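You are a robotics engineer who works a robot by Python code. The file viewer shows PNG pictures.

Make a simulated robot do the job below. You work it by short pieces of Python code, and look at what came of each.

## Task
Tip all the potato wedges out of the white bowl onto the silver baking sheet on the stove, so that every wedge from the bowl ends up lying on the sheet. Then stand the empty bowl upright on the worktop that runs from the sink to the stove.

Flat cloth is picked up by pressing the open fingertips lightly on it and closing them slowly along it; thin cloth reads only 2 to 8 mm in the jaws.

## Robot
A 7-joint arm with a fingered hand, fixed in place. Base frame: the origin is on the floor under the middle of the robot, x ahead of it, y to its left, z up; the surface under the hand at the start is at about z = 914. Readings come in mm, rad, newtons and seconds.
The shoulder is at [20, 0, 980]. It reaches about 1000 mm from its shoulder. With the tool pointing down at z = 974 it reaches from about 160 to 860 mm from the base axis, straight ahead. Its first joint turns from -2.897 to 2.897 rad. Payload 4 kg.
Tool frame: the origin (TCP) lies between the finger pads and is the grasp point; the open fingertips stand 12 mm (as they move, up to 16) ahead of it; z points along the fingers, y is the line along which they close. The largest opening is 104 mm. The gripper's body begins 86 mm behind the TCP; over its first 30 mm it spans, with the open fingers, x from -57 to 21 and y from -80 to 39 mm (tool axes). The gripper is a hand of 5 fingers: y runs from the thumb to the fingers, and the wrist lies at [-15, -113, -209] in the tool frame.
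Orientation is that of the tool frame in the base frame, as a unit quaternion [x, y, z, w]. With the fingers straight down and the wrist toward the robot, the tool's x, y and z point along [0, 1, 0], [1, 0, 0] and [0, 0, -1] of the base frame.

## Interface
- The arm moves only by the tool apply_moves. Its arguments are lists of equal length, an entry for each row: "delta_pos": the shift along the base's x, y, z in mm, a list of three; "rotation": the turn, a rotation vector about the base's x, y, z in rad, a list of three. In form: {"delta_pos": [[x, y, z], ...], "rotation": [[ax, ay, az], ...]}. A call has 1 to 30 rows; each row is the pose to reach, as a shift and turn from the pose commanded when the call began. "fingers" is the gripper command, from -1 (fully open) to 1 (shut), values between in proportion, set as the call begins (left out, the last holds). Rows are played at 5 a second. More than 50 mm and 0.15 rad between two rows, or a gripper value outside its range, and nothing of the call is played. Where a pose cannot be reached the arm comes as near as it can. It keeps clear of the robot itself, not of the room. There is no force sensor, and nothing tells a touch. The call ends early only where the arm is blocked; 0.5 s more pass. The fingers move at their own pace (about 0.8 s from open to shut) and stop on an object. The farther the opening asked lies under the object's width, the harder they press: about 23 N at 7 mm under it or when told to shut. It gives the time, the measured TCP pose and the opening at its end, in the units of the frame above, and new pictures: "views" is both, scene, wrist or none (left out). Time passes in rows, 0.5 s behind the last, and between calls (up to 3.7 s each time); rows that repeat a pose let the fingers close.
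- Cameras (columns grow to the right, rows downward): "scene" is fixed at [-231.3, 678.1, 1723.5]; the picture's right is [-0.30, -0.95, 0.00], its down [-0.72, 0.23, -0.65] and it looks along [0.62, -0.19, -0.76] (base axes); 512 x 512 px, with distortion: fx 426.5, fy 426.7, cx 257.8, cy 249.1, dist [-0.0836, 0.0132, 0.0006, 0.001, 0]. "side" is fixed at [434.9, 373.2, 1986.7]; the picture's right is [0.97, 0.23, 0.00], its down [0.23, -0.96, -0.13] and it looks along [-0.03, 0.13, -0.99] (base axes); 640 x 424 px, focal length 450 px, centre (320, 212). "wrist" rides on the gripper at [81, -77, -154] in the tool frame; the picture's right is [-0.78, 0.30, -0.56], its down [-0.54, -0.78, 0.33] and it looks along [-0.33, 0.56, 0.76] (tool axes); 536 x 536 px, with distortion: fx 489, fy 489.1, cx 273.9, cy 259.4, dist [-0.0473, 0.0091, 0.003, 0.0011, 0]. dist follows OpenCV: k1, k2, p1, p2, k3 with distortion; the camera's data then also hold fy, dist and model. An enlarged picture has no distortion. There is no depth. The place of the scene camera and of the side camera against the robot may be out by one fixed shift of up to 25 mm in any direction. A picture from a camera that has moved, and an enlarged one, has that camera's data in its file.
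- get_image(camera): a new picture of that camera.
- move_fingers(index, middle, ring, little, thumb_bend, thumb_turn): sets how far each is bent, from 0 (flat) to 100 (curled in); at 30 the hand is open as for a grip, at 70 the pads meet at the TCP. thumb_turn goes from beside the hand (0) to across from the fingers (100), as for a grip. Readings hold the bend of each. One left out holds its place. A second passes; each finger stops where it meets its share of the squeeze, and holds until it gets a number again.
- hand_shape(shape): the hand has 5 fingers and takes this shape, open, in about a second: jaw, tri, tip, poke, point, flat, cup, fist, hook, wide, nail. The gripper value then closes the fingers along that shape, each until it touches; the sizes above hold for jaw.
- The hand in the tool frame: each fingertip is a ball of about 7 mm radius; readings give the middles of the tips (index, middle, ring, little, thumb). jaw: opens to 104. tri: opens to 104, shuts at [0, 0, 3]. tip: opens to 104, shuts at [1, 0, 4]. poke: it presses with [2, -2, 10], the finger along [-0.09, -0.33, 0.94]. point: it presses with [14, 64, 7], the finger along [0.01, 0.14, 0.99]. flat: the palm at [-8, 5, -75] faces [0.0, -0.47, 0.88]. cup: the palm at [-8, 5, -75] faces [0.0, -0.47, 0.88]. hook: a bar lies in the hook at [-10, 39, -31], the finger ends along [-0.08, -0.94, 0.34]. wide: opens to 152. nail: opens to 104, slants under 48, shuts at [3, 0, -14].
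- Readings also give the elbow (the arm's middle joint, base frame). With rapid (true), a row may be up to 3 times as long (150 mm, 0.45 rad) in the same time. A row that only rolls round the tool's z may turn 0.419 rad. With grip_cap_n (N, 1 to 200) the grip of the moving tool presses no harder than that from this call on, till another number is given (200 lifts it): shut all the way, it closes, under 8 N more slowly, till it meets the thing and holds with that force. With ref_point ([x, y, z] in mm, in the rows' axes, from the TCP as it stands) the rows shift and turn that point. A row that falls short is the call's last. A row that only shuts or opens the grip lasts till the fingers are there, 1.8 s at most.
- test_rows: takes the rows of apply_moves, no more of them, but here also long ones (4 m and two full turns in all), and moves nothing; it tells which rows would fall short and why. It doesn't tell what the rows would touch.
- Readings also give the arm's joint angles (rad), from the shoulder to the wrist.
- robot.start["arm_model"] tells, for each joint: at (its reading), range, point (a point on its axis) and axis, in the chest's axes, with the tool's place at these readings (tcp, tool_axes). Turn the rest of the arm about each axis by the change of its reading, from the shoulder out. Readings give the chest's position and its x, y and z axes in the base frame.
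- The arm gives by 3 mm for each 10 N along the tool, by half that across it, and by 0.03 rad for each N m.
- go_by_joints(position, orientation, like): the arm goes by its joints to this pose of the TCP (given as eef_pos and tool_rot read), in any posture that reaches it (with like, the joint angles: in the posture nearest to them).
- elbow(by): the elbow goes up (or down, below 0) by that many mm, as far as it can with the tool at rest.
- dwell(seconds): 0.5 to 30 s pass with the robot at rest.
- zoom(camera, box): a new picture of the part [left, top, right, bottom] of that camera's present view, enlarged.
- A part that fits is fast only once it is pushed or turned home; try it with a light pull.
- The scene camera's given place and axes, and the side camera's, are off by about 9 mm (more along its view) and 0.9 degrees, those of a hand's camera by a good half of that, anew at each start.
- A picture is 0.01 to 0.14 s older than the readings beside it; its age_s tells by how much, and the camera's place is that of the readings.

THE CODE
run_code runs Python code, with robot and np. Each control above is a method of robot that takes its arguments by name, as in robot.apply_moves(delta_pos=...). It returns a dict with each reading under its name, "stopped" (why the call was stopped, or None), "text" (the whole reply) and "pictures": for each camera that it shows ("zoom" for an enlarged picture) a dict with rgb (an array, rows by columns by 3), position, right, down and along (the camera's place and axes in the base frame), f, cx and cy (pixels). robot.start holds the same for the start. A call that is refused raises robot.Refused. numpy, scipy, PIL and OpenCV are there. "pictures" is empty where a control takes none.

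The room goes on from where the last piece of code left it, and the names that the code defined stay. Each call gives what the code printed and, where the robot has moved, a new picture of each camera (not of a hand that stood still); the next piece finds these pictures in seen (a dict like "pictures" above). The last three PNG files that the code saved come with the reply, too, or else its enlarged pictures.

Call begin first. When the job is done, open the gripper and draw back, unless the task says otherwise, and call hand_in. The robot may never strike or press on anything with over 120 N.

Request:
begin()

```text
The code runs in /workdir/runs/start0.
time_s: 0.0
eef_pos: [360.2, 339.5, 1268.1]
tool_rot: [0.707, 0.707, 0.001, 0.001]
finger_gap: 103.4
shape: jaw
bend: [30.0, 30.0, 30.0, 30.0, 30.0, 97.0]
fingertips: [[6.1, 58.1, 3.1], [-10.9, 58.9, 3.7], [-28.1, 59.2, 0.7], [-43.7, 56.7, -18.7], [0.1, -58.3, 2.0]]
joint angles: [1.11, -0.436, 1.459, 1.162, 0.157, 1.421, 0.499]
elbow: [-51.2, 143.7, 1325.9]
chest position: [-0.3, 0.2, 980.5]
chest axes: [[1.0, 0.0, 0.0], [0.0, 1.0, 0.0], [0.0, 0.0, 1.0]]
at 0 s; pictures: scene, wrist, side
```

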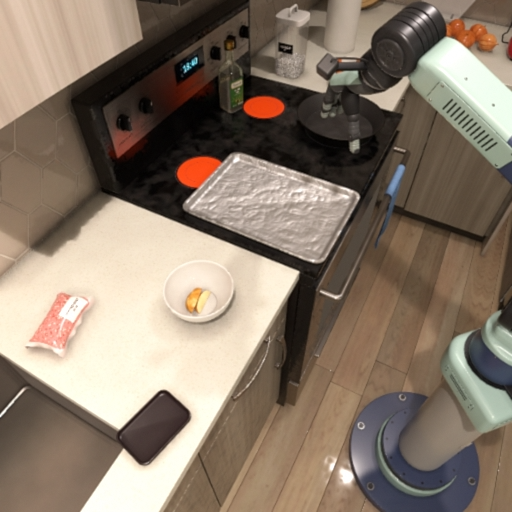

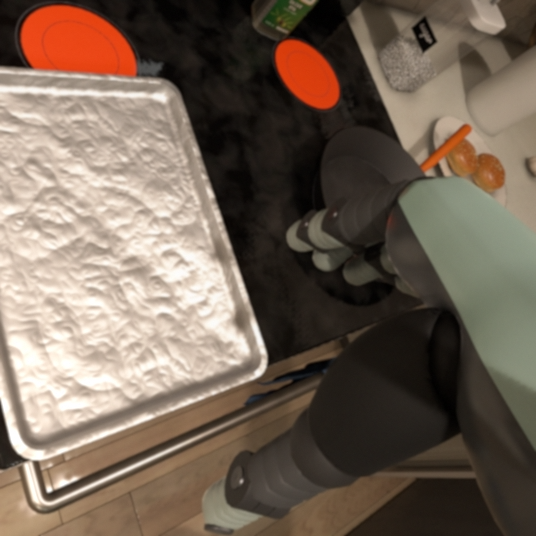

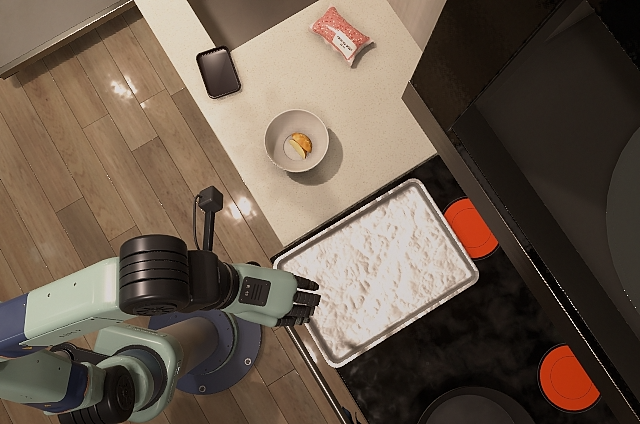

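```python
import json
print(robot.start.keys())
print(robot.start['text'])
print(robot.start['arm_model'])
for k,p in robot.start['pictures'].items():
    print(k,{a:b for a,b in p.items() if a!='rgb'})
z1=robot.zoom(camera='scene',box=[150,240,250,340])
z2=robot.zoom(camera='side',box=[245,90,345,190])
for z in (z1,z2):
    print({a:b for a,b in z['pictures']['zoom'].items() if a!='rgb'}, z['pictures']['zoom']['rgb'].shape)
```

```text
dict_keys(['stopped', 'text', 'time_s', 'eef_pos', 'tool_rot', 'finger_gap', 'shape', 'bend', 'fingertips', 'joint angles', 'elbow', 'chest position', 'chest axes', 'pictures', 'arm_model'])
time_s: 0.0
eef_pos: [360.2, 339.5, 1268.1]
tool_rot: [0.707, 0.707, 0.001, 0.001]
finger_gap: 103.4
shape: jaw
bend: [30.0, 30.0, 30.0, 30.0, 30.0, 97.0]
fingertips: [[6.1, 58.1, 3.1], [-10.9, 58.9, 3.7], [-28.1, 59.2, 0.7], [-43.7, 56.7, -18.7], [0.1, -58.3, 2.0]]
joint angles: [1.11, -0.436, 1.459, 1.162, 0.157, 1.421, 0.499]
elbow: [-51.2, 143.7, 1325.9]
chest position: [-0.3, 0.2, 980.5]
chest axes: [[1.0, 0.0, 0.0], [0.0, 1.0, 0.0], [0.0, 0.0, 1.0]]
{'at': [1.10968, -0.4372, 1.45892, 1.16169, 0.1576, 1.42017, 0.49899], 'range': [[-2.86234, 2.86234], [-1.46608, 2.05949], [-2.56563, 2.56563], [0.03491, 2.6529], [-2.86234, 2.86234], [-2.00713, 2.00713], [-3.00197, 3.00197]], 'point': [[20.0, 0.0, -190.0], [20.0, 0.0, 0.0], [-1.5, 43.2, 103.3], [-51.6, 144.1, 344.3], [43.6, 201.7, 393.4], [245.9, 324.0, 497.7], [288.1, 324.0, 441.8]], 'axis': [[0.0, 0.0, -1.0], [0.8955, 0.445, 0.0], [-0.1884, 0.3792, 0.9059], [-0.3006, 0.8559, -0.4207], [0.7828, 0.4734, 0.4038], [-0.3824, 0.878, -0.288], [0.6028, 0.0008, -0.7979]], 'slides': [False, False, False, False, False, False, False], 'tcp': [359.6, 339.2, 288.6], 'tool_axes': [[-0.0006, 1.0, 0.0005], [1.0,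 0.0006, 0.0012], [0.0012, 0.0005, -1.0]]}
scene {'position': array([-231.3,  678.1, 1723.5]), 'right': array([-0.2989, -0.9543,  0.    ]), 'down': array([-0.7248,  0.227 , -0.6505]), 'along': array([ 0.6207, -0.1944, -0.7595]), 'f': 426.5, 'cx': 257.8, 'cy': 249.1, 'fy': 426.7, 'dist': array([-0.0836,  0.0132,  0.0006,  0.001 ,  0.    ]), 'model': 'radial', 'age_s': 0.027}
wrist {'position': array([ 283.9,  420.7, 1423.7]), 'right': array([ 0.2954, -0.7757,  0.5576]), 'down': array([-0.7752, -0.5358, -0.3348]), 'along': array([ 0.5584, -0.3334, -0.7596]), 'f': 489.0, 'cx': 273.9, 'cy': 259.4, 'fy': 489.1, 'dist': array([-0.0473,  0.0091,  0.003 ,  0.0011,  0.    ]), 'model': 'radial', 'age_s': 0.055}
side {'position': array([ 434.9,  373.2, 1986.7]), 'right': array([0.9723, 0.2337, 0.    ]), 'down': array([ 0.2316, -0.9639, -0.1314]), 'along': array([-0.0307,  0.1278, -0.9913]), 'f': 449.5, 'cx': 320.0, 'cy': 212.0, 'age_s': 0.026}
{'position': array([-231.3,  678.1, 1723.5]), 'right': array([-0.2989, -0.9543,  0.    ]), 'down': array([-0.7248,  0.227 , -0.6505]), 'along': array([ 0.6207, -0.1944, -0.7595]), 'f': 2161.2, 'cx': 551.4, 'cy': 46.9, 'age_s': 0.027} (512, 512, 3)
{'position': array([ 434.9,  373.2, 1986.7]), 'right': array([0.9723, 0.2337, 0.    ]), 'down': array([ 0.2316, -0.9639, -0.1314]), 'along': array([-0.0307,  0.1278, -0.9913]), 'f': 1905.7, 'cx': 426.0, 'cy': 517.3, 'age_s': 0.026} (424, 640, 3)
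at 0 s; pictures: 002_zoom.png, 003_zoom.png
```

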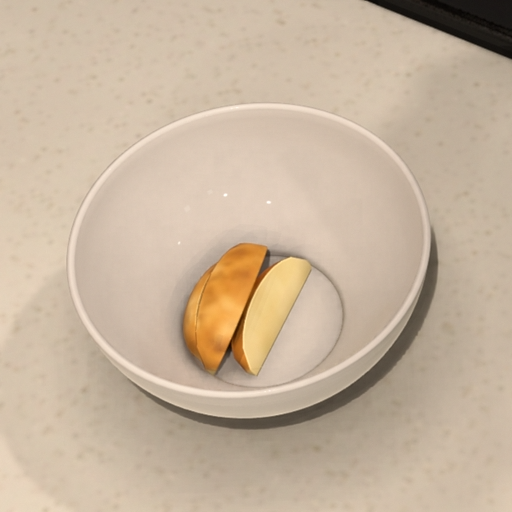

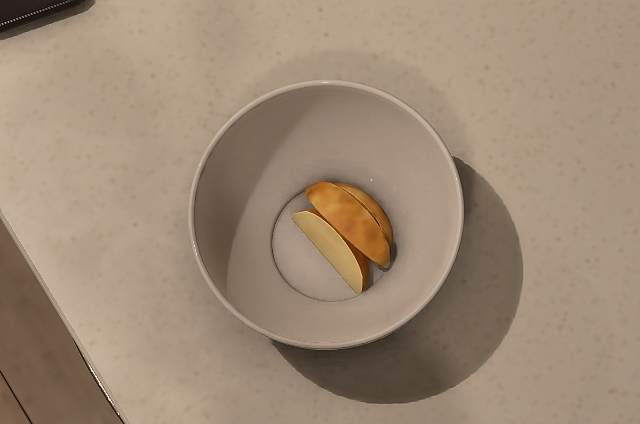

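```python
import cv2
from PIL import Image
from scipy.spatial.transform import Rotation as Rot
from scipy.optimize import least_squares
np.set_printoptions(precision=2,suppress=True,linewidth=150)
def Kd(p):
    K=np.array([[p['f'],0,p['cx']],[0,p.get('fy',p['f']),p['cy']],[0,0,1.]])
    d=np.array(p.get('dist',np.zeros(5)),float)
    return K,d
def Rc(p): return np.array([p['right'],p['down'],p['along']],float)
def ray(p,uv):
    K,d=Kd(p)
    n=cv2.undistortPoints(np.array(uv,float).reshape(-1,1,2),K,d).reshape(-1,2)
    v=np.c_[n,np.ones(len(n))]@Rc(p)
    v/=np.linalg.norm(v,axis=1)[:,None]
    return v
def onz(p,uv,z):
    v=ray(p,uv); o=np.array(p['position'])
    return o+v*((z-o[2])/v[:,2])[:,None]
def proj(p,X):
    K,d=Kd(p)
    Xc=(np.array(X,float).reshape(-1,3)-p['position'])@Rc(p).T
    return cv2.projectPoints(Xc,np.zeros(3),np.zeros(3),K,d)[0].reshape(-1,2)
def tri(obs):
    A=np.zeros((3,3));b=np.zeros(3)
    for p,uv in obs:
        v=ray(p,[uv])[0];M=np.eye(3)-np.outer(v,v);A+=M;b+=M@p['position']
    X=np.linalg.solve(A,b)
    return X,[np.linalg.norm(np.cross(X-p['position'],ray(p,[uv])[0])) for p,uv in obs]
S0=robot.start['pictures']
zs=z1['pictures']['zoom'];zd=z2['pictures']['zoom']
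rs=[(67,262),(80,215),(130,148),(200,112),(260,103),(330,114),(390,152),(422,200),(431,245),(412,300),(360,358),(300,388),(235,397),(170,388),(110,350),(78,305)]
rd=[(188,215),(200,162),(240,110),(290,85),(328,80),(380,91),(430,126),(458,175),(464,212),(450,268),(410,320),(365,343),(325,349),(270,337),(225,302),(197,258)]
def circ(P):
    A=np.c_[2*P[:,:2],np.ones(len(P))];s=np.linalg.lstsq(A,(P[:,:2]**2).sum(1),rcond=None)[0]
    r=np.sqrt(s[2]+s[0]**2+s[1]**2);return s[:2],r,np.std(np.linalg.norm(P[:,:2]-s[:2],axis=1))
for z in (960,970,980,990,1000,1010):
    print(z,circ(onz(zs,rs,z)),circ(onz(zd,rd,z)))
for name,a,b in [('sheet c1',(183,207),(416,177)),('c2',(235,152),(481,275)),('c3',(361,195),(337,369)),('c4',(322,264),(272,262)),('counter corner',(299,272),(271,256)),('phone',(164,389),(243,92))]:
    print(name,tri([(S0['scene'],a),(S0['side'],b)]))
z3=robot.zoom(camera='scene',box=[170,120,380,330])
z4=robot.zoom(camera='side',box=[220,160,520,380])
```

```text
960 (array([325.58, 640.08]), np.float64(77.299250757955), np.float64(0.6080293837465974)) (array([309.42, 658.46]), np.float64(76.42199989688052), np.float64(0.5024470050216793))
970 (array([318.29, 640.57]), np.float64(76.28681787310788), np.float64(0.6000656721061892)) (array([310.64, 655.68]), np.float64(75.67765393508793), np.float64(0.4975531995768245))
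980 (array([310.99, 641.07]), np.float64(75.27438498826213), np.float64(0.592101960465736)) (array([311.86, 652.9 ]), np.float64(74.93330797329966), np.float64(0.49265939413197374))
990 (array([303.7 , 641.57]), np.float64(74.26195210341743), np.float64(0.5841382488253123)) (array([313.09, 650.12]), np.float64(74.18896201150994), np.float64(0.4877655886871375))
1000 (array([296.4 , 642.07]), np.float64(73.24951921857104), np.float64(0.5761745371848769)) (array([314.31, 647.34]), np.float64(73.44461604972112), np.float64(0.4828717832422979))
1010 (array([289.11, 642.57]), np.float64(72.2370863337241), np.float64(0.5682108255444512)) (array([315.53, 644.56]), np.float64(72.7002700879368), np.float64(0.4779779777974527))
sheet c1 (array([599.17, 631.29, 953.71]), [np.float64(8.254280626981126), np.float64(8.254280626981048)])
c2 (array([788.49, 441.3 , 952.75]), [np.float64(10.99974448388099), np.float64(10.999744483880814)])
c3 (array([517.22, 160.16, 937.43]), [np.float64(11.990269777899563), np.float64(11.9902697778997)])
c4 (array([318.05, 359.87, 948.52]), [np.float64(9.922514909986912), np.float64(9.922514909987203)])
counter corner (array([319.14, 392.1 , 926.44]), [np.float64(11.451344740054925), np.float64(11.451344740054822)])
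phone (array([142.41, 758.97, 909.97]), [np.float64(2.8202914097085876), np.float64(2.8202914097082292)])
at 0 s; pictures: 004_zoom.png, 005_zoom.png
```

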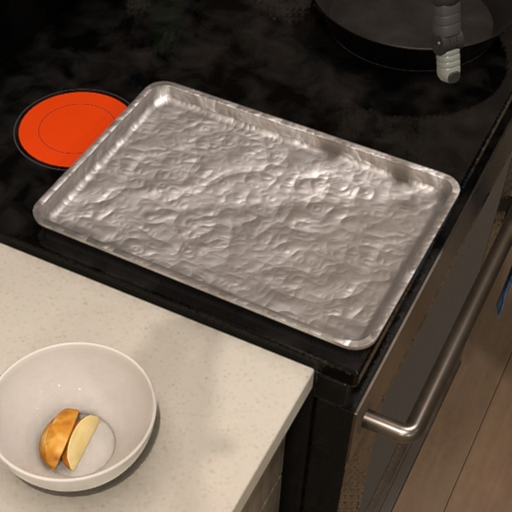

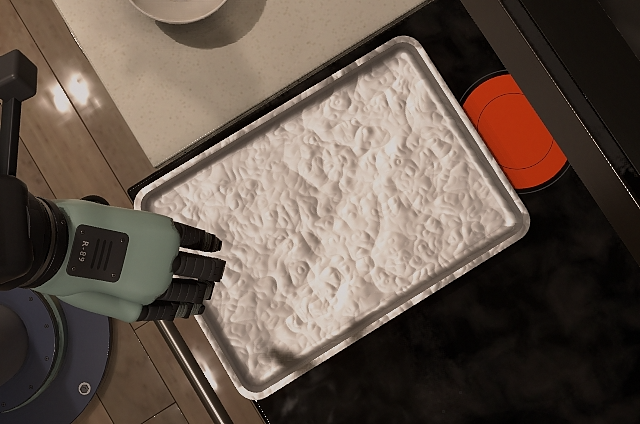

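```python
AM=robot.start['arm_model']
q0=np.array(AM['at']);PT=np.array(AM['point'])+[0,0,980.];AX=np.array(AM['axis']);AX/=np.linalg.norm(AX,axis=1)[:,None]
RNG=np.array(AM['range'])
T0p=np.array(AM['tcp'])+[0,0,980.];T0R=Rot.from_matrix(np.array(AM['tool_axes']).T).as_matrix()
def fk(q,full=False):
    R=np.eye(3);t=np.zeros(3);pts=[]
    for i in range(7):
        pts.append(R@PT[i]+t)
        Ri=Rot.from_rotvec(AX[i]*(q[i]-q0[i])).as_matrix()
        t=R@(PT[i]-Ri@PT[i])+t;R=R@Ri
    if full: return R@T0p+t,R@T0R,np.array(pts)
    return R@T0p+t,R@T0R
def ik(p,R,qi,w=2.0):
    def f(q):
        pp,RR=fk(q)
        return np.r_[pp-p,300*Rot.from_matrix(RR@R.T).as_rotvec(),w*(q-qi)]
    s=least_squares(f,np.clip(qi,RNG[:,0]+1e-3,RNG[:,1]-1e-3),bounds=(RNG[:,0],RNG[:,1]))
    return s.x,np.linalg.norm(s.fun[:6])
CMD={'p':np.array(robot.start['eef_pos'],float),'R':Rot.from_quat(robot.start['tool_rot']).as_matrix()}
LAST={'r':robot.start}
def brief(r):
    print('t',r['time_s'],'pos',r['eef_pos'],'gap',r['finger_gap'],'stopped',r['stopped'],'q',r['joint angles'],'elbow',r['elbow'])
def rows_for(poses):
    dp=[(np.array(p)-CMD['p']).tolist() for p,R in poses]
    dr=[Rot.from_matrix(R@CMD['R'].T).as_rotvec().tolist() for p,R in poses]
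    return dp,dr
def play(poses,quiet=False,**kw):
    r=None
    for i in range(0,len(poses),30):
        ch=poses[i:i+30];dp,dr=rows_for(ch)
        r=robot.apply_moves(delta_pos=dp,rotation=dr,**kw)
        LAST['r']=r
        CMD['p']=np.array(ch[-1][0],float);CMD['R']=ch[-1][1]
        ep=np.linalg.norm(np.array(r['eef_pos'])-CMD['p']);er=Rot.from_matrix(Rot.from_quat(r['tool_rot']).as_matrix()@CMD['R'].T).magnitude()
        if not quiet: brief(r);print('   err',round(ep,1),round(er,3))
        if r['stopped'] or ep>15 or er>0.1:
            print(r['text']);raise RuntimeError('fell short')
    return r
def interp(p0,R0,p1,R1,sp=30,sr=0.1):
    rv=Rot.from_matrix(R1@R0.T).as_rotvec()
    n=int(max(1,np.ceil(np.linalg.norm(np.array(p1)-p0)/sp),np.ceil(np.linalg.norm(rv)/sr)))
    return [(p0+(np.array(p1)-p0)*k/n,Rot.from_rotvec(rv*k/n).as_matrix()@R0) for k in range(1,n+1)]
def goto(p,R=None,sp=30,sr=0.1,**kw):
    R=CMD['R'] if R is None else R
    return play(interp(CMD['p'],CMD['R'],np.array(p,float),R,sp,sr),**kw)
def test(poses):
    st=max(1,int(np.ceil(len(poses)/29)))
    ps=poses[::-1][::st][::-1]
    dp,dr=rows_for(ps);r=robot.test_rows(delta_pos=dp,rotation=dr);print(r['text']);return r
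def toolR(az,tilt):
    # tool y points horizontally along az (deg) when tilt=0; tilt>0 swings the fingers toward +y
    a=np.radians(az);t=np.radians(tilt)
    h=np.array([np.cos(a),np.sin(a),0]);dn=np.array([0,0,-1.])
    z=np.cos(t)*dn+np.sin(t)*h;y=np.cos(t)*h-np.sin(t)*dn
    return np.c_[np.cross(y,z),y,z]
print(toolR(0,0),fk(q0))
print(tri([(S0['scene'],(141,40)),(S0['side'],(402,97))]))
for z in (1300,1370,1450,1550):
    print(z,onz(S0['scene'],[(141,40),(0,125)],z),onz(S0['side'],[(402,97),(420,52),(385,0),(600,380)],z))
print(onz(S0['side'],[(271,256),(135,0),(438,153)],920))
z5=robot.zoom(camera='side',box=[340,0,640,200])
z6=robot.zoom(camera='scene',box=[0,0,256,256])
```

```text
[[-0.  1.  0.]
 [ 1.  0.  0.]
 [ 0.  0. -1.]] (array([ 359.6,  339.2, 1268.6]), array([[-0.,  1.,  0.],
       [ 1.,  0.,  0.],
       [ 0.,  0., -1.]]))
(array([ 490.18,  636.11, 1424.41]), [np.float64(16.88824533783587), np.float64(16.888245337836143)])
1300 [[ 819.13  639.08 1300.  ]
 [ 543.26  932.43 1300.  ]] [[ 497.58  672.23 1300.  ]
 [ 509.91  753.36 1300.  ]
 [ 435.39  828.53 1300.  ]
 [ 871.52  315.86 1300.  ]]
1370 [[ 645.5   645.53 1370.  ]
 [ 415.24  890.39 1370.  ]] [[ 491.19  641.75 1370.  ]
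 [ 502.26  714.61 1370.  ]
 [ 435.34  782.11 1370.  ]
 [ 827.01  321.7  1370.  ]]
1450 [[ 447.07  652.9  1450.  ]
 [ 268.92  842.35 1450.  ]] [[ 483.89  606.91 1450.  ]
 [ 493.52  670.32 1450.  ]
 [ 435.29  729.07 1450.  ]
 [ 776.15  328.38 1450.  ]]
1550 [[ 199.04  662.12 1550.  ]
 [  86.02  782.29 1550.  ]] [[ 474.76  563.37 1550.  ]
 [ 482.6   614.96 1550.  ]
 [ 435.21  662.76 1550.  ]
 [ 712.57  336.73 1550.  ]]
[[ 313.78  381.67  920.  ]
 [-185.04  931.3   920.  ]
 [ 647.51  718.89  920.  ]]
at 0 s; pictures: 006_zoom.png, 007_zoom.png
```

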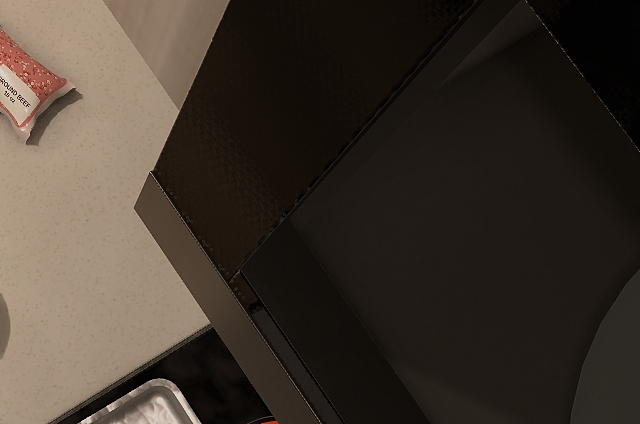

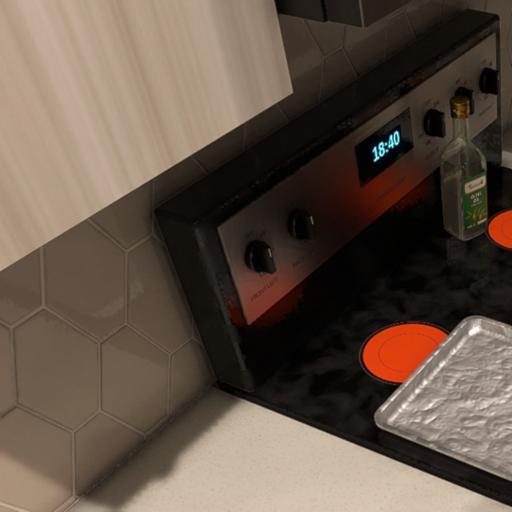

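```python
U=np.array([0.741,0.672,0]);V=np.array([-0.672,0.741,0]);Z=np.array([0,0,1.])
B=np.array([311,647,950.])
def viewpose(tg,az,tilt,d=340):
    R=toolR(az,tilt);dr=np.array([-0.12,0.48,0.91]);dr/=np.linalg.norm(dr)
    return tg-R@(np.array([81,-77,-154.])+d*dr),R
for az,t in [(30,0),(65,0),(100,0),(65,25)]:
    p,R=viewpose(B,az,t);print(az,t,p,ik(p,R,q0))
p,R=viewpose(B,30,0)
goto(p,R)
W=[]
r=robot.get_image(camera='wrist');W.append(r['pictures']['wrist'])
print({a:b for a,b in W[-1].items() if a!='rgb'})
```

```text
30 0 [ 262.04  570.69 1094.7 ] (array([ 1.14, -0.68,  1.86,  1.25,  0.42,  1.04,  0.38]), np.float64(0.010602586222499096))
65 0 [ 314.67  556.4  1094.7 ] (array([ 1.45, -0.54,  2.11,  1.28,  0.75,  0.98, -0.5 ]), np.float64(0.036966620562980466))
100 0 [ 365.97  574.89 1094.7 ] (array([ 1.87, -0.74,  2.27,  0.91,  1.12,  1.4 , -1.14]), np.float64(0.04233963675002527))
65 25 [ 292.01  507.82 1047.1 ] (array([ 0.97, -0.83,  1.43,  1.91,  1.87,  0.9 , -1.33]), np.float64(0.1013123937968084))
t 2.9 pos [257.9, 568.0, 1096.9] gap 103.4 stopped None q [1.134, -0.67, 1.857, 1.257, 0.415, 1.044, 0.384] elbow [-82.7, 213.0, 1277.8]
   err 5.4 0.007
{'position': array([ 153.1,  600.7, 1250.5]), 'right': array([ 0.65, -0.52,  0.56]), 'down': array([-0.41, -0.85, -0.33]), 'along': array([ 0.64, -0.01, -0.76]), 'f': 489.0, 'cx': 273.9, 'cy': 259.4, 'fy': 489.1, 'dist': array([-0.05,  0.01,  0.  ,  0.  ,  0.  ]), 'model': 'radial', 'age_s': 0.028}
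at 3 s; pictures: scene, wrist, side
```

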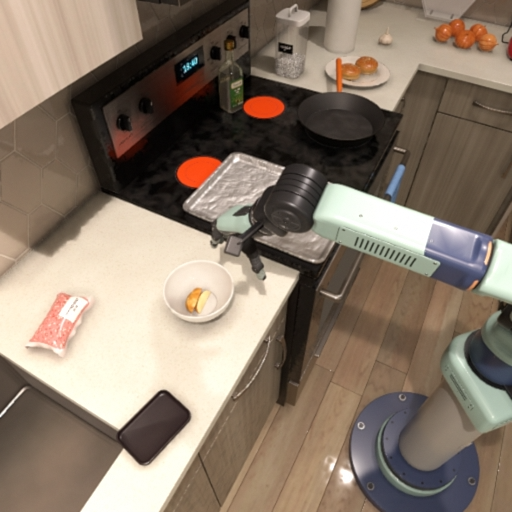

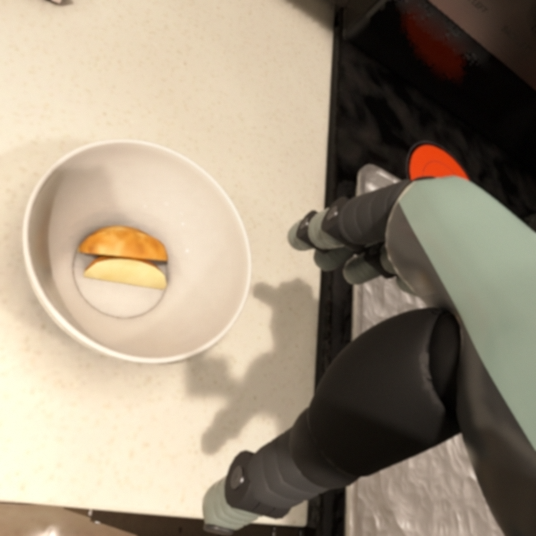

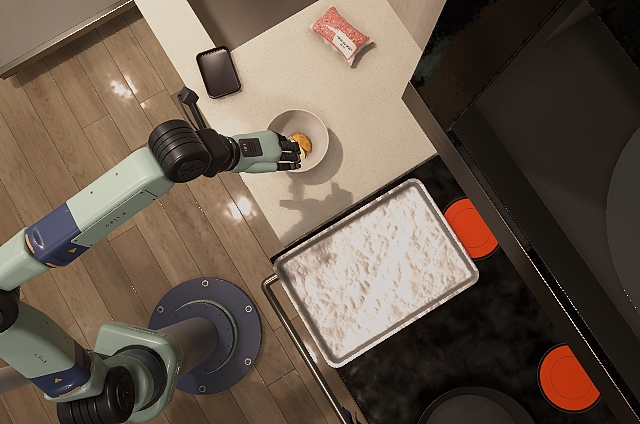

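```python
np.set_printoptions(precision=3,suppress=True,linewidth=150)
W=[];SC=[]
def snap(name=None):
    r=robot.dwell(seconds=0.7);LAST['r']=r;brief(r)
    w=robot.get_image(camera='wrist')['pictures']['wrist'];w['tcp']=np.array(r['eef_pos']);w['quat']=np.array(r['tool_rot']);w['tips']=np.array(r['fingertips'])
    W.append(w)
    SC.append({c:robot.get_image(camera=c)['pictures'][c] for c in ('scene','side')})
    if name: Image.fromarray(w['rgb']).save(name)
    return w
snap()
for i,(az,t,d) in enumerate([(70,0,340),(105,5,340),(70,28,400)]):
    p,R=viewpose(B,az,t,d);goto(p,R,quiet=True);print(p);snap(f'w{i+1}.png')
```

```text
t 3.5 pos [257.8, 567.9, 1096.9] gap 103.4 stopped None q [1.133, -0.67, 1.857, 1.258, 0.415, 1.044, 0.384] elbow [-82.7, 213.0, 1277.8]
[ 322.549  557.069 1094.704]
t 6.2 pos [321.6, 555.8, 1093.8] gap 103.4 stopped None q [1.527, -0.532, 2.182, 1.257, 0.782, 1.004, -0.609] elbow [11.5, 192.4, 1308.6]
[ 375.227  568.071 1087.132]
t 8.9 pos [374.9, 568.0, 1087.4] gap 103.4 stopped None q [1.866, -0.768, 2.176, 0.962, 1.316, 1.459, -1.312] elbow [95.8, 253.2, 1253.7]
[ 279.146  458.146 1073.435]
t 11.8 pos [277.8, 457.0, 1073.5] gap 103.4 stopped None q [0.92, 0.105, 1.901, 2.023, 1.299, 0.18, -1.487] elbow [42.6, -31.1, 1357.2]
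at 12 s; pictures: scene, wrist, side, w1.png, w2.png, w3.png
```

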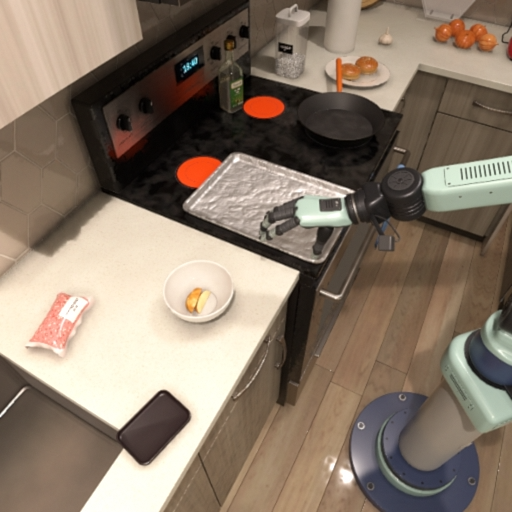

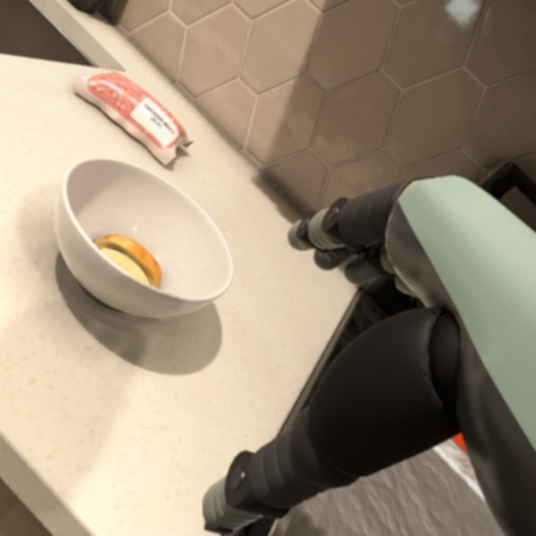

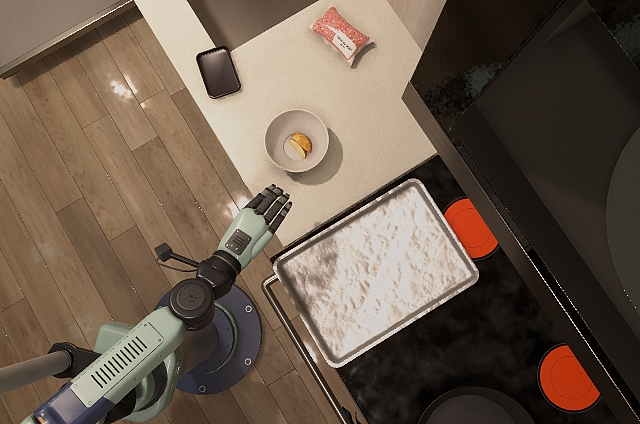

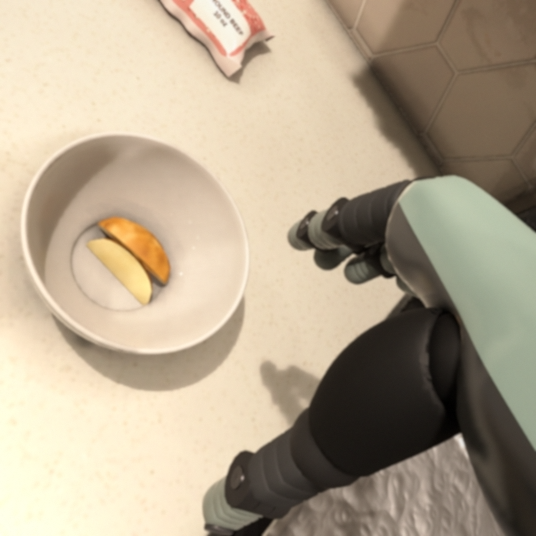

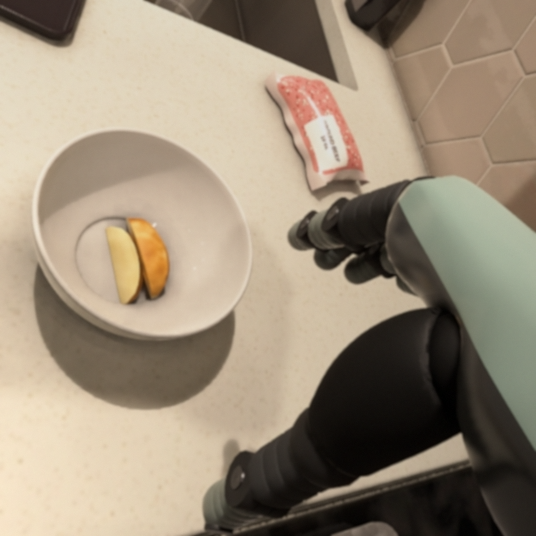

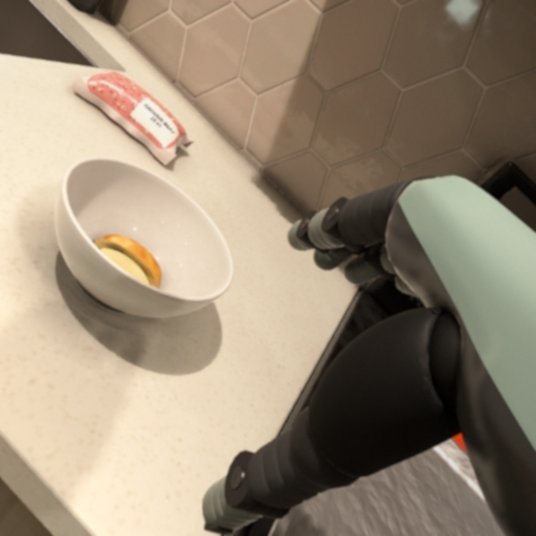

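```python
rim=[[(25,235),(36,192),(70,155),(118,142),(170,150),(215,183),(243,228),(250,270),(238,313),(205,348),(155,361),(105,352),(62,322),(35,280)],
[(23,222),(35,180),(70,147),(118,134),(170,146),(215,180),(240,222),(248,262),(235,310),(200,342),(150,352),(100,342),(58,312),(33,270)],
[(34,208),(43,172),(75,140),(118,130),(170,141),(212,172),(240,212),(251,255),(240,295),(205,328),(160,337),(110,325),(68,292),(42,250)],
[(64,190),(72,169),(100,159),(140,167),(185,193),(217,228),(231,265),(222,293),(195,300),(150,289),(105,258),(75,222)]]
def res(x,views=W,rim=rim):
    return np.concatenate([np.linalg.norm(onz(w,pts,x[2])[:,:2]-x[:2],axis=1)-x[3] for w,pts in zip(views,rim)])
s=least_squares(res,[311,647,985,75]);print(s.x,np.std(s.fun))
for w,pts in zip(W,rim): print(circ(onz(w,pts,s.x[2])))
def ring(c,r,n=72):
    a=np.linspace(0,2*np.pi,n,endpoint=False);return np.c_[c[0]+r*np.cos(a),c[1]+r*np.sin(a),np.full(n,c[2])]
def overlay(p,pts3,box=None,sc=3,cols=None):
    im=p['rgb'];box=box or [0,0,im.shape[1],im.shape[0]]
    im=cv2.resize(np.ascontiguousarray(im[box[1]:box[3],box[0]:box[2]]),None,fx=sc,fy=sc,interpolation=cv2.INTER_CUBIC)
    for k,P in enumerate(pts3):
        col=[(255,0,0),(0,160,0),(0,0,255),(255,0,255)][k%4]
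        for uv in proj(p,P):
            cv2.circle(im,tuple(int(round(a)) for a in (uv+0.5-box[:2])*sc-0.5),1,col,-1)
    return im
ims=[overlay(w,[ring(s.x[:3],s.x[3])],[0,110,280,390],2) for w in W]
Image.fromarray(np.vstack([np.hstack(ims[:2]),np.hstack(ims[2:])])).save('o.png')
print(tri([(W[1],(273,36)),(W[3],(192,142))]))
```

```text
[303.155 645.45  982.405  71.362] 1.6160736519463157
(array([301.453, 643.982]), np.float64(71.34925608070958), np.float64(0.46525324477451374))
(array([303.425, 644.702]), np.float64(71.19855444229401), np.float64(0.5464447077560619))
(array([303.869, 648.284]), np.float64(71.20459567254056), np.float64(0.5002284578782156))
(array([304.002, 644.52 ]), np.float64(71.80006290805149), np.float64(1.1679127730990744))
(array([422.575, 943.024, 933.268]), [np.float64(0.07622725312422754), np.float64(0.0762272531242407)])
at 12 s; pictures: o.png
```

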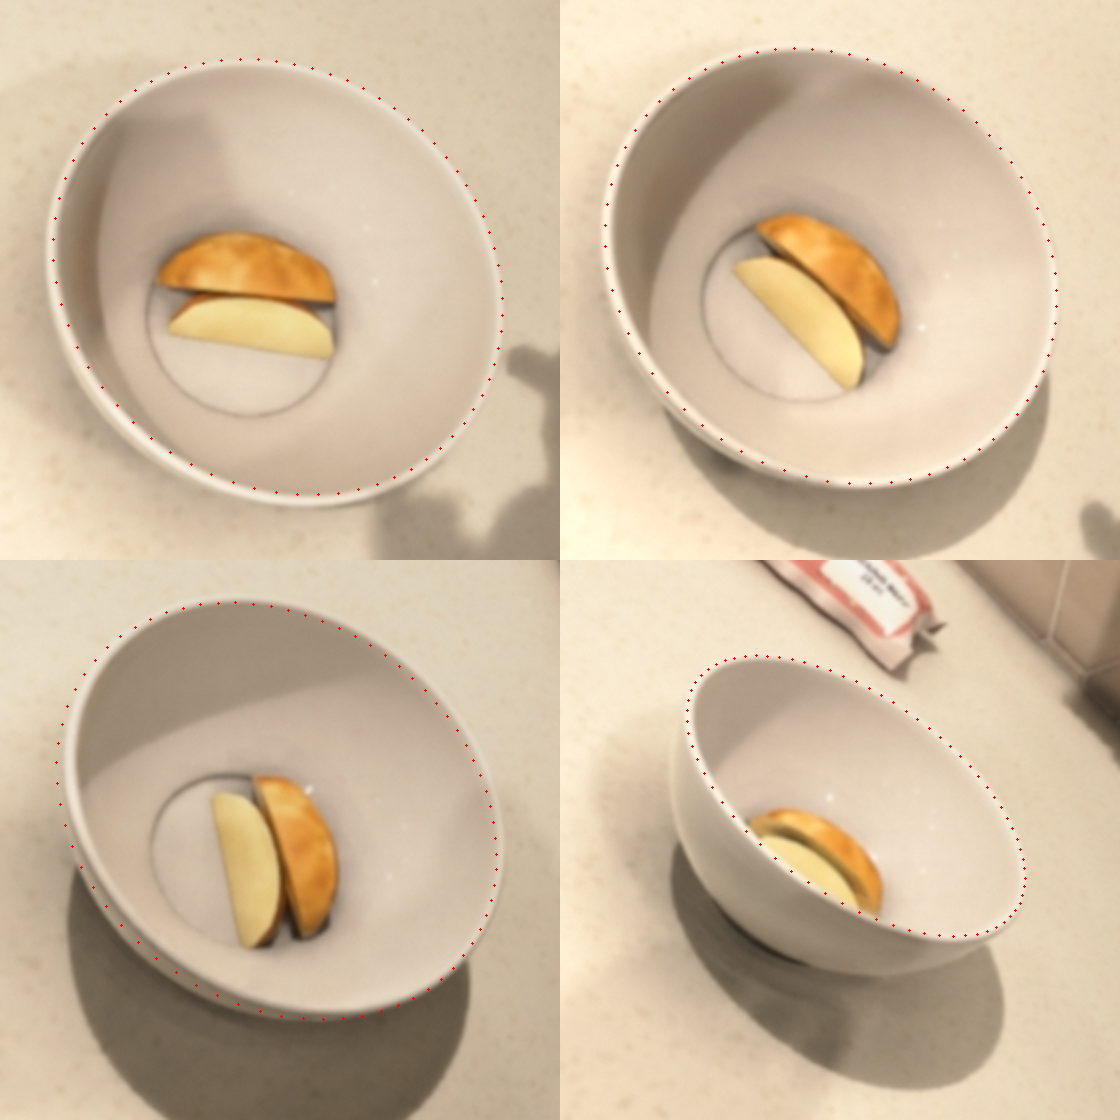

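```python
def azv(a): return np.array([np.cos(np.radians(a)),np.sin(np.radians(a)),0])
Rup=np.c_[Z,azv(-5),azv(85)]
goto([330,440,1200],toolR(50,35),quiet=True)
path=interp(CMD['p'],CMD['R'],np.array([370,440,1280.]),Rup)
test(path)
play(path,fingers=0.85)
r=robot.dwell(seconds=1);print(r['text'])
sd=robot.get_image(camera='side')['pictures']['side']
uv=proj(sd,[CMD['p']-CMD['R']@[0,15,50]])[0];print(uv)
za=robot.zoom(camera='side',box=[int(uv[0]-80),int(uv[1]-60),int(uv[0]+80),int(uv[1]+60)])
```

```text
every row is in reach
fingertips at the last pose, as now bent (base frame): [[427.0, 438.0, 1287.0], [429.0, 439.0, 1270.0], [428.0, 435.0, 1253.0], [425.0, 416.0, 1238.0], [311.0, 447.0, 1280.0]]
t 18.1 pos [368.3, 442.4, 1281.3] gap 7.1 stopped None q [0.468, 0.887, 2.065, 1.927, -2.22, 0.857, 2.972] elbow [278.0, -133.8, 1217.9]
   err 3.2 0.006
time_s: 19.1
eef_pos: [368.3, 442.4, 1281.2]
tool_rot: [0.521, 0.48, 0.52, -0.477]
finger_gap: 7.1
shape: jaw
bend: [67.0, 67.0, 67.0, 67.0, 67.0, 100.0]
fingertips: [[6.2, 11.0, 4.7], [-11.4, 10.9, 4.1], [-27.0, 11.4, 1.3], [-41.7, 14.2, -12.3], [0.2, -12.2, 3.3]]
joint angles: [0.468, 0.888, 2.063, 1.927, -2.22, 0.855, 2.972]
elbow: [278.0, -133.8, 1217.9]
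chest position: [-0.3, 0.2, 980.5]
chest axes: [[1.0, 0.0, 0.0], [0.0, 1.0, 0.0], [0.0, 0.0, 1.0]]
[270.561 247.504]
at 19 s; pictures: scene, wrist, side, 036_zoom.png
```

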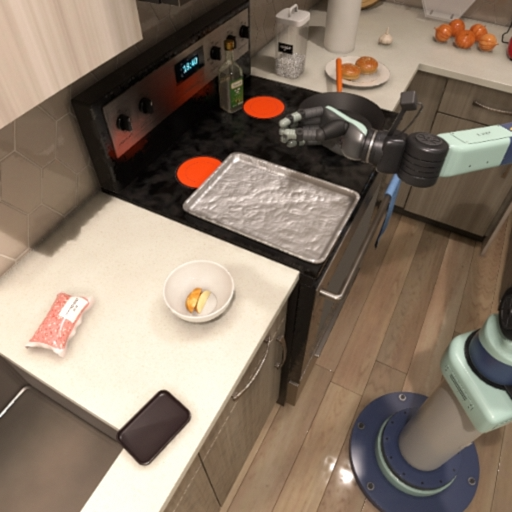

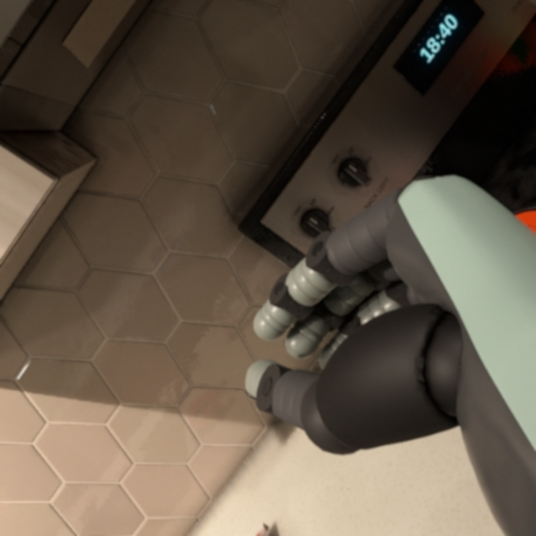

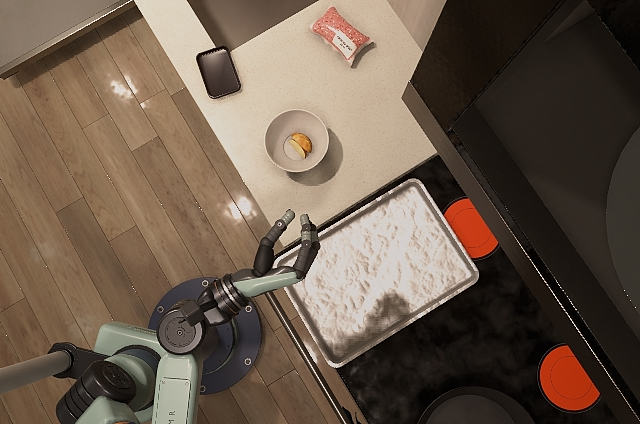

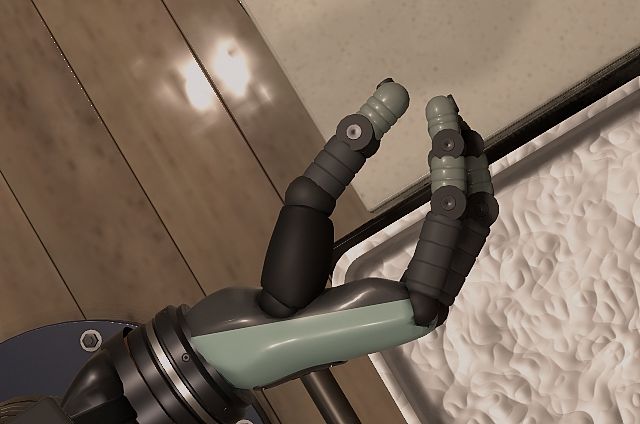

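```python
goto([330,420,1220],toolR(45,30),quiet=True,fingers=-1)
SH=np.array([555,398,940.])
p,R=viewpose(SH,35,5,480);print(p);goto(p,R,quiet=True);snap('s1.png')
p,R=viewpose(SH,-5,15,480);print(p);goto(p,R,quiet=True);snap('s2.png')
```

```text
[ 431.772  280.718 1194.005]
t 25.9 pos [430.1, 280.4, 1195.1] gap 97.3 stopped None q [0.609, 0.754, 2.054, 1.513, -1.147, 1.349, 0.642] elbow [231.4, -150.9, 1259.2]
[ 343.82   390.988 1160.936]
t 29.6 pos [343.6, 390.5, 1162.5] gap 97.3 stopped None q [-0.087, 0.337, 1.398, 1.522, -1.234, 1.553, 1.576] elbow [145.0, 10.2, 1339.7]
at 30 s; pictures: scene, wrist, side, s1.png, s2.png
```

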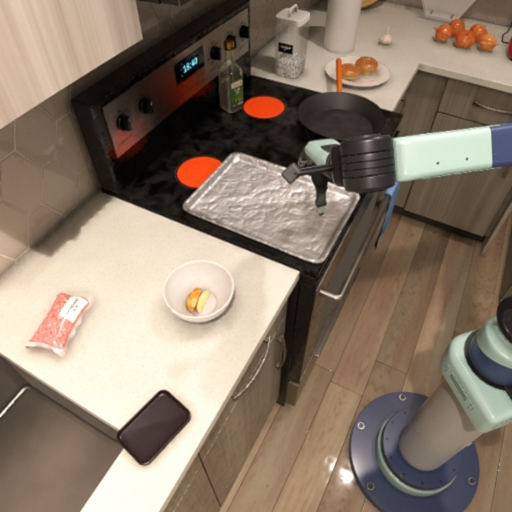

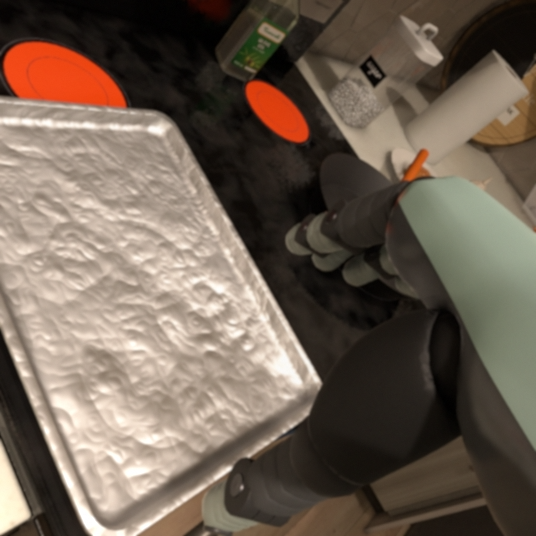

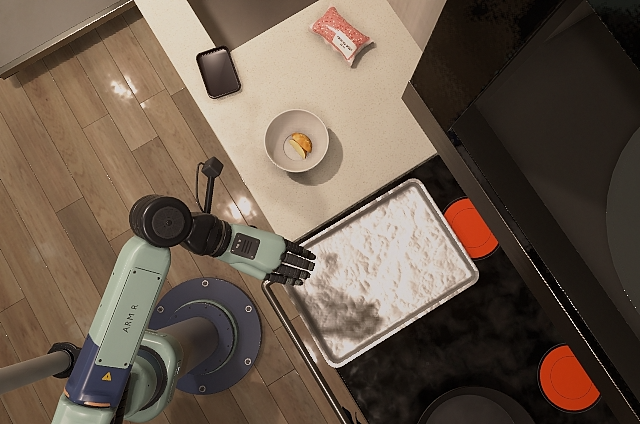

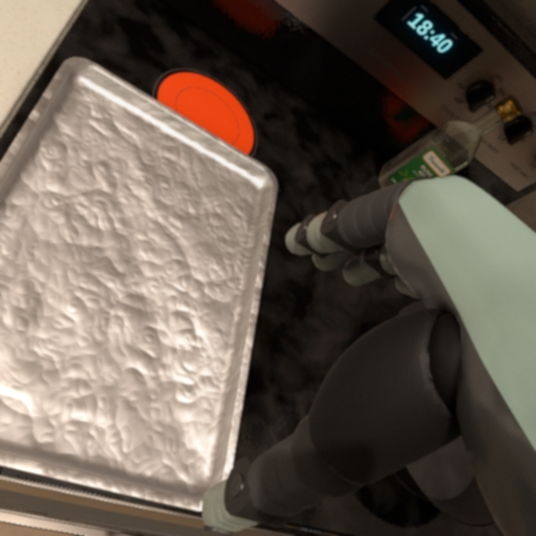

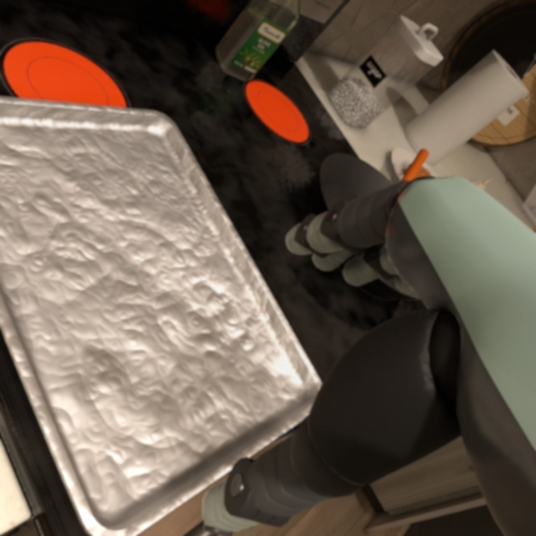

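```python
ed={'back':[(W[4],[(110,69),(190,118),(255,158)]),(W[5],[(20,100),(80,106),(140,109)]),(S0['wrist'],[(20,67),(90,73),(150,77)])],
'right':[(W[4],[(274,220),(256,320),(238,430)]),(W[5],[(195,158),(255,266),(305,354)]),(S0['wrist'],[(188,115),(226,228),(260,332)])],
'left':[(W[4],[(50,85),(10,147)]),(W[5],[(8,352),(40,422),(75,500)])],
'front':[(W[4],[(20,469),(100,487),(170,503)]),(S0['wrist'],[(70,450),(150,420),(235,386)]),(W[5],[(160,519),(200,492)])]}
def rs_(x):
    c=np.array([x[0],x[1],0]);u=azv(x[3]);v=azv(x[3]+90);o=[]
    for k,l in ed.items():
        for w,pts in l:
            P=onz(w,pts,x[2])-c
            o.append({'back':P@u-x[4],'front':P@u+x[4],'left':P@v-x[5],'right':P@v+x[5]}[k])
    return np.concatenate(o)
ss=least_squares(rs_,[555,398,945,42,195,140]);print(ss.x,ss.fun)
print('burner',tri([(W[4],(206,113)),(W[5],(66,82)),(S0['wrist'],(78,48))]))
print('counter corner',tri([(W[0],(306,526)),(W[5],(32,517))]))
fl=[[(74,268),(82,295),(105,314),(126,317),(150,311),(165,290)],[(71,260),(78,285),(98,304),(120,310),(80,233)],[(76,254),(85,228),(108,217),(86,283),(105,298)]]
sf=least_squares(lambda x:res(x,W[:3],fl),[303,645,920,30]);print('floor',sf.x,np.std(sf.fun))
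C=s.x[:3].copy()
# outer silhouette in the low view: radius against depth
c3=np.r_[circ(onz(W[3],rim[3],C[2]))[0],0]
sil=[(56,215),(57,235),(62,255),(75,278),(92,295),(112,308),(135,315),(160,318),(185,314),(205,305)]
w=W[3];vv=ray(w,sil)
for z in np.arange(982,910,-6):
    P=onz(w,sil,z);print(z,982-z,np.round(np.linalg.norm(P[:,:2]-c3[:2],axis=1).min(),1))
Image.fromarray(overlay(W[3],[],[30,140,250,340],5)).save('o.png')
```

```text
[548.636 398.723 942.803  43.888 199.186 139.23 ] [ 4.4    2.99   1.841 -4.664 -5.522 -1.223  1.138 -0.007  1.047 -0.573  1.433  1.361 -0.047  1.804  1.629 -1.878 -2.435 -1.293 -0.409  0.135  2.156
 -0.145 -1.737  1.585  2.287  2.503 -0.988 -1.411 -0.025 -1.896 -2.055]
burner (array([744.813, 550.8  , 926.   ]), [np.float64(1.5569834780534875), np.float64(0.5537406531617913), np.float64(1.1988125267787153)])
counter corner (array([332.311, 399.04 , 897.073]), [np.float64(0.7791256533663642), np.float64(0.7791256533663373)])
floor [301.081 644.949 931.241  32.803] 1.3932907972689064
982 0 76.4
976 6 72.7
970 12 70.0
964 18 68.3
958 24 66.0
952 30 63.4
946 36 59.9
940 42 55.0
934 48 49.2
928 54 43.0
922 60 36.1
916 66 29.3
at 30 s; pictures: o.png
```

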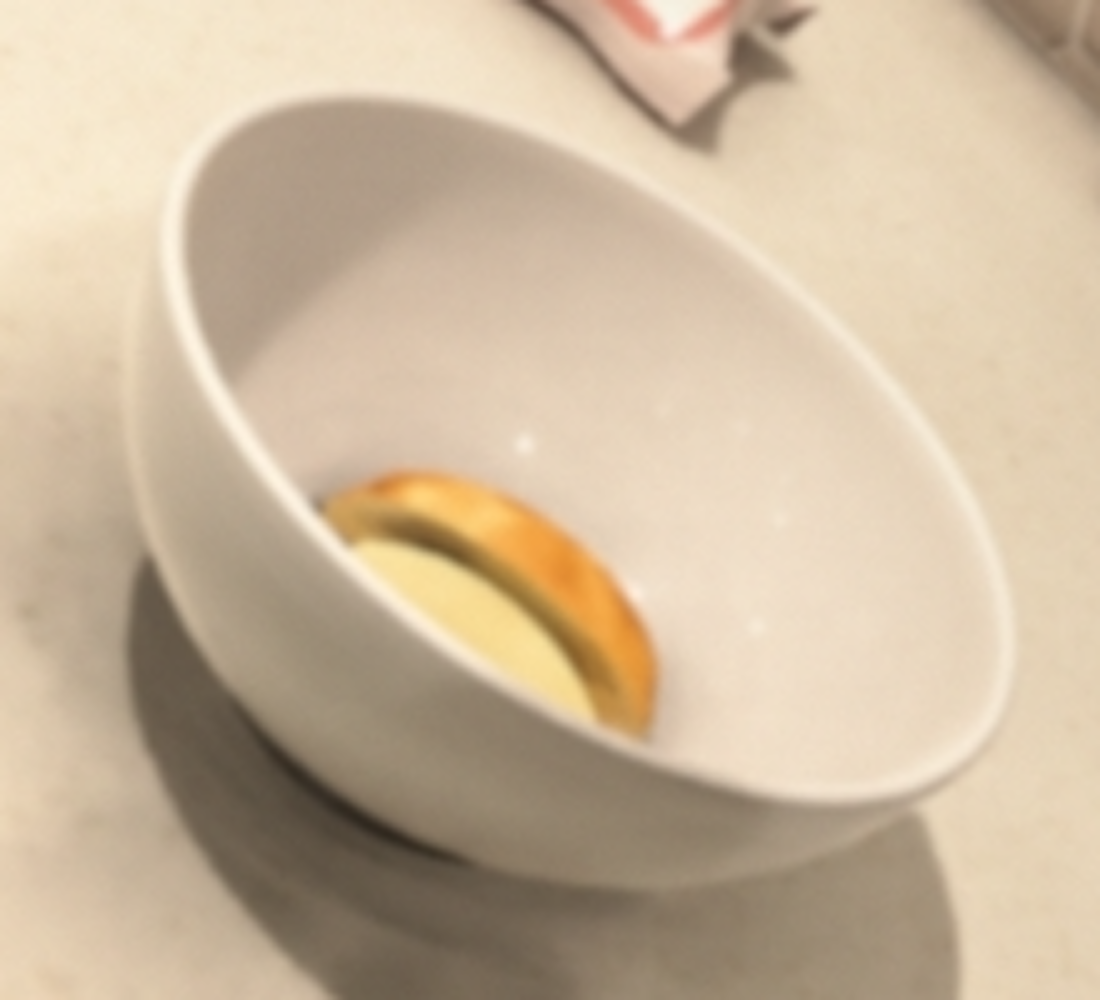

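```python
AZ=55;Rg=toolR(AZ,33)
C=np.array([303,645.5,982.])
pinch=C-62.5*azv(AZ)-28*Z
Pg=pinch-Rg@np.array([-7,0,4.])
app=np.cos(np.radians(12))*Z-np.sin(np.radians(12))*azv(AZ)
print(Pg,Pg+75*app)
goto([290,510,1140],toolR(40,25),quiet=True,fingers=0.03)
path=interp(CMD['p'],CMD['R'],Pg+75*app,Rg,25)
test(path+interp(Pg+75*app,Rg,Pg,Rg))
play(path);w=snap()
def tipsw(r): return np.array(r['eef_pos'])+np.array(r['fingertips'])@Rot.from_quat(r['tool_rot']).as_matrix().T
print(tipsw(LAST['r']))
Image.fromarray(overlay(w,[ring(C,71.4),tipsw(LAST['r'])],None,2)).save('o.png')
```

```text
[260.168 596.533 957.355] [ 251.224  583.76  1030.716]
every row is in reach
fingertips at the last pose, as now bent (base frame): [[271.0, 624.0, 972.0], [285.0, 614.0, 972.0], [298.0, 604.0, 975.0], [307.0, 591.0, 987.0], [245.0, 575.0, 937.0]]
t 36.2 pos [248.3, 583.5, 1029.6] gap 50.4 stopped None q [-0.293, 0.63, 1.316, 1.866, -2.107, 0.815, 1.775] elbow [237.0, 64.2, 1287.4]
   err 3.1 0.007
t 36.9 pos [248.7, 583.3, 1029.7] gap 50.4 stopped None q [-0.293, 0.63, 1.316, 1.866, -2.105, 0.813, 1.773] elbow [237.0, 64.2, 1287.4]
[[ 260.232  610.95  1043.693]
 [ 273.667  600.322 1043.707]
 [ 286.96   591.258 1046.278]
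 [ 296.474  577.737 1058.779]
 [ 234.013  562.608 1009.266]]
at 37 s; pictures: scene, wrist, side, o.png
```

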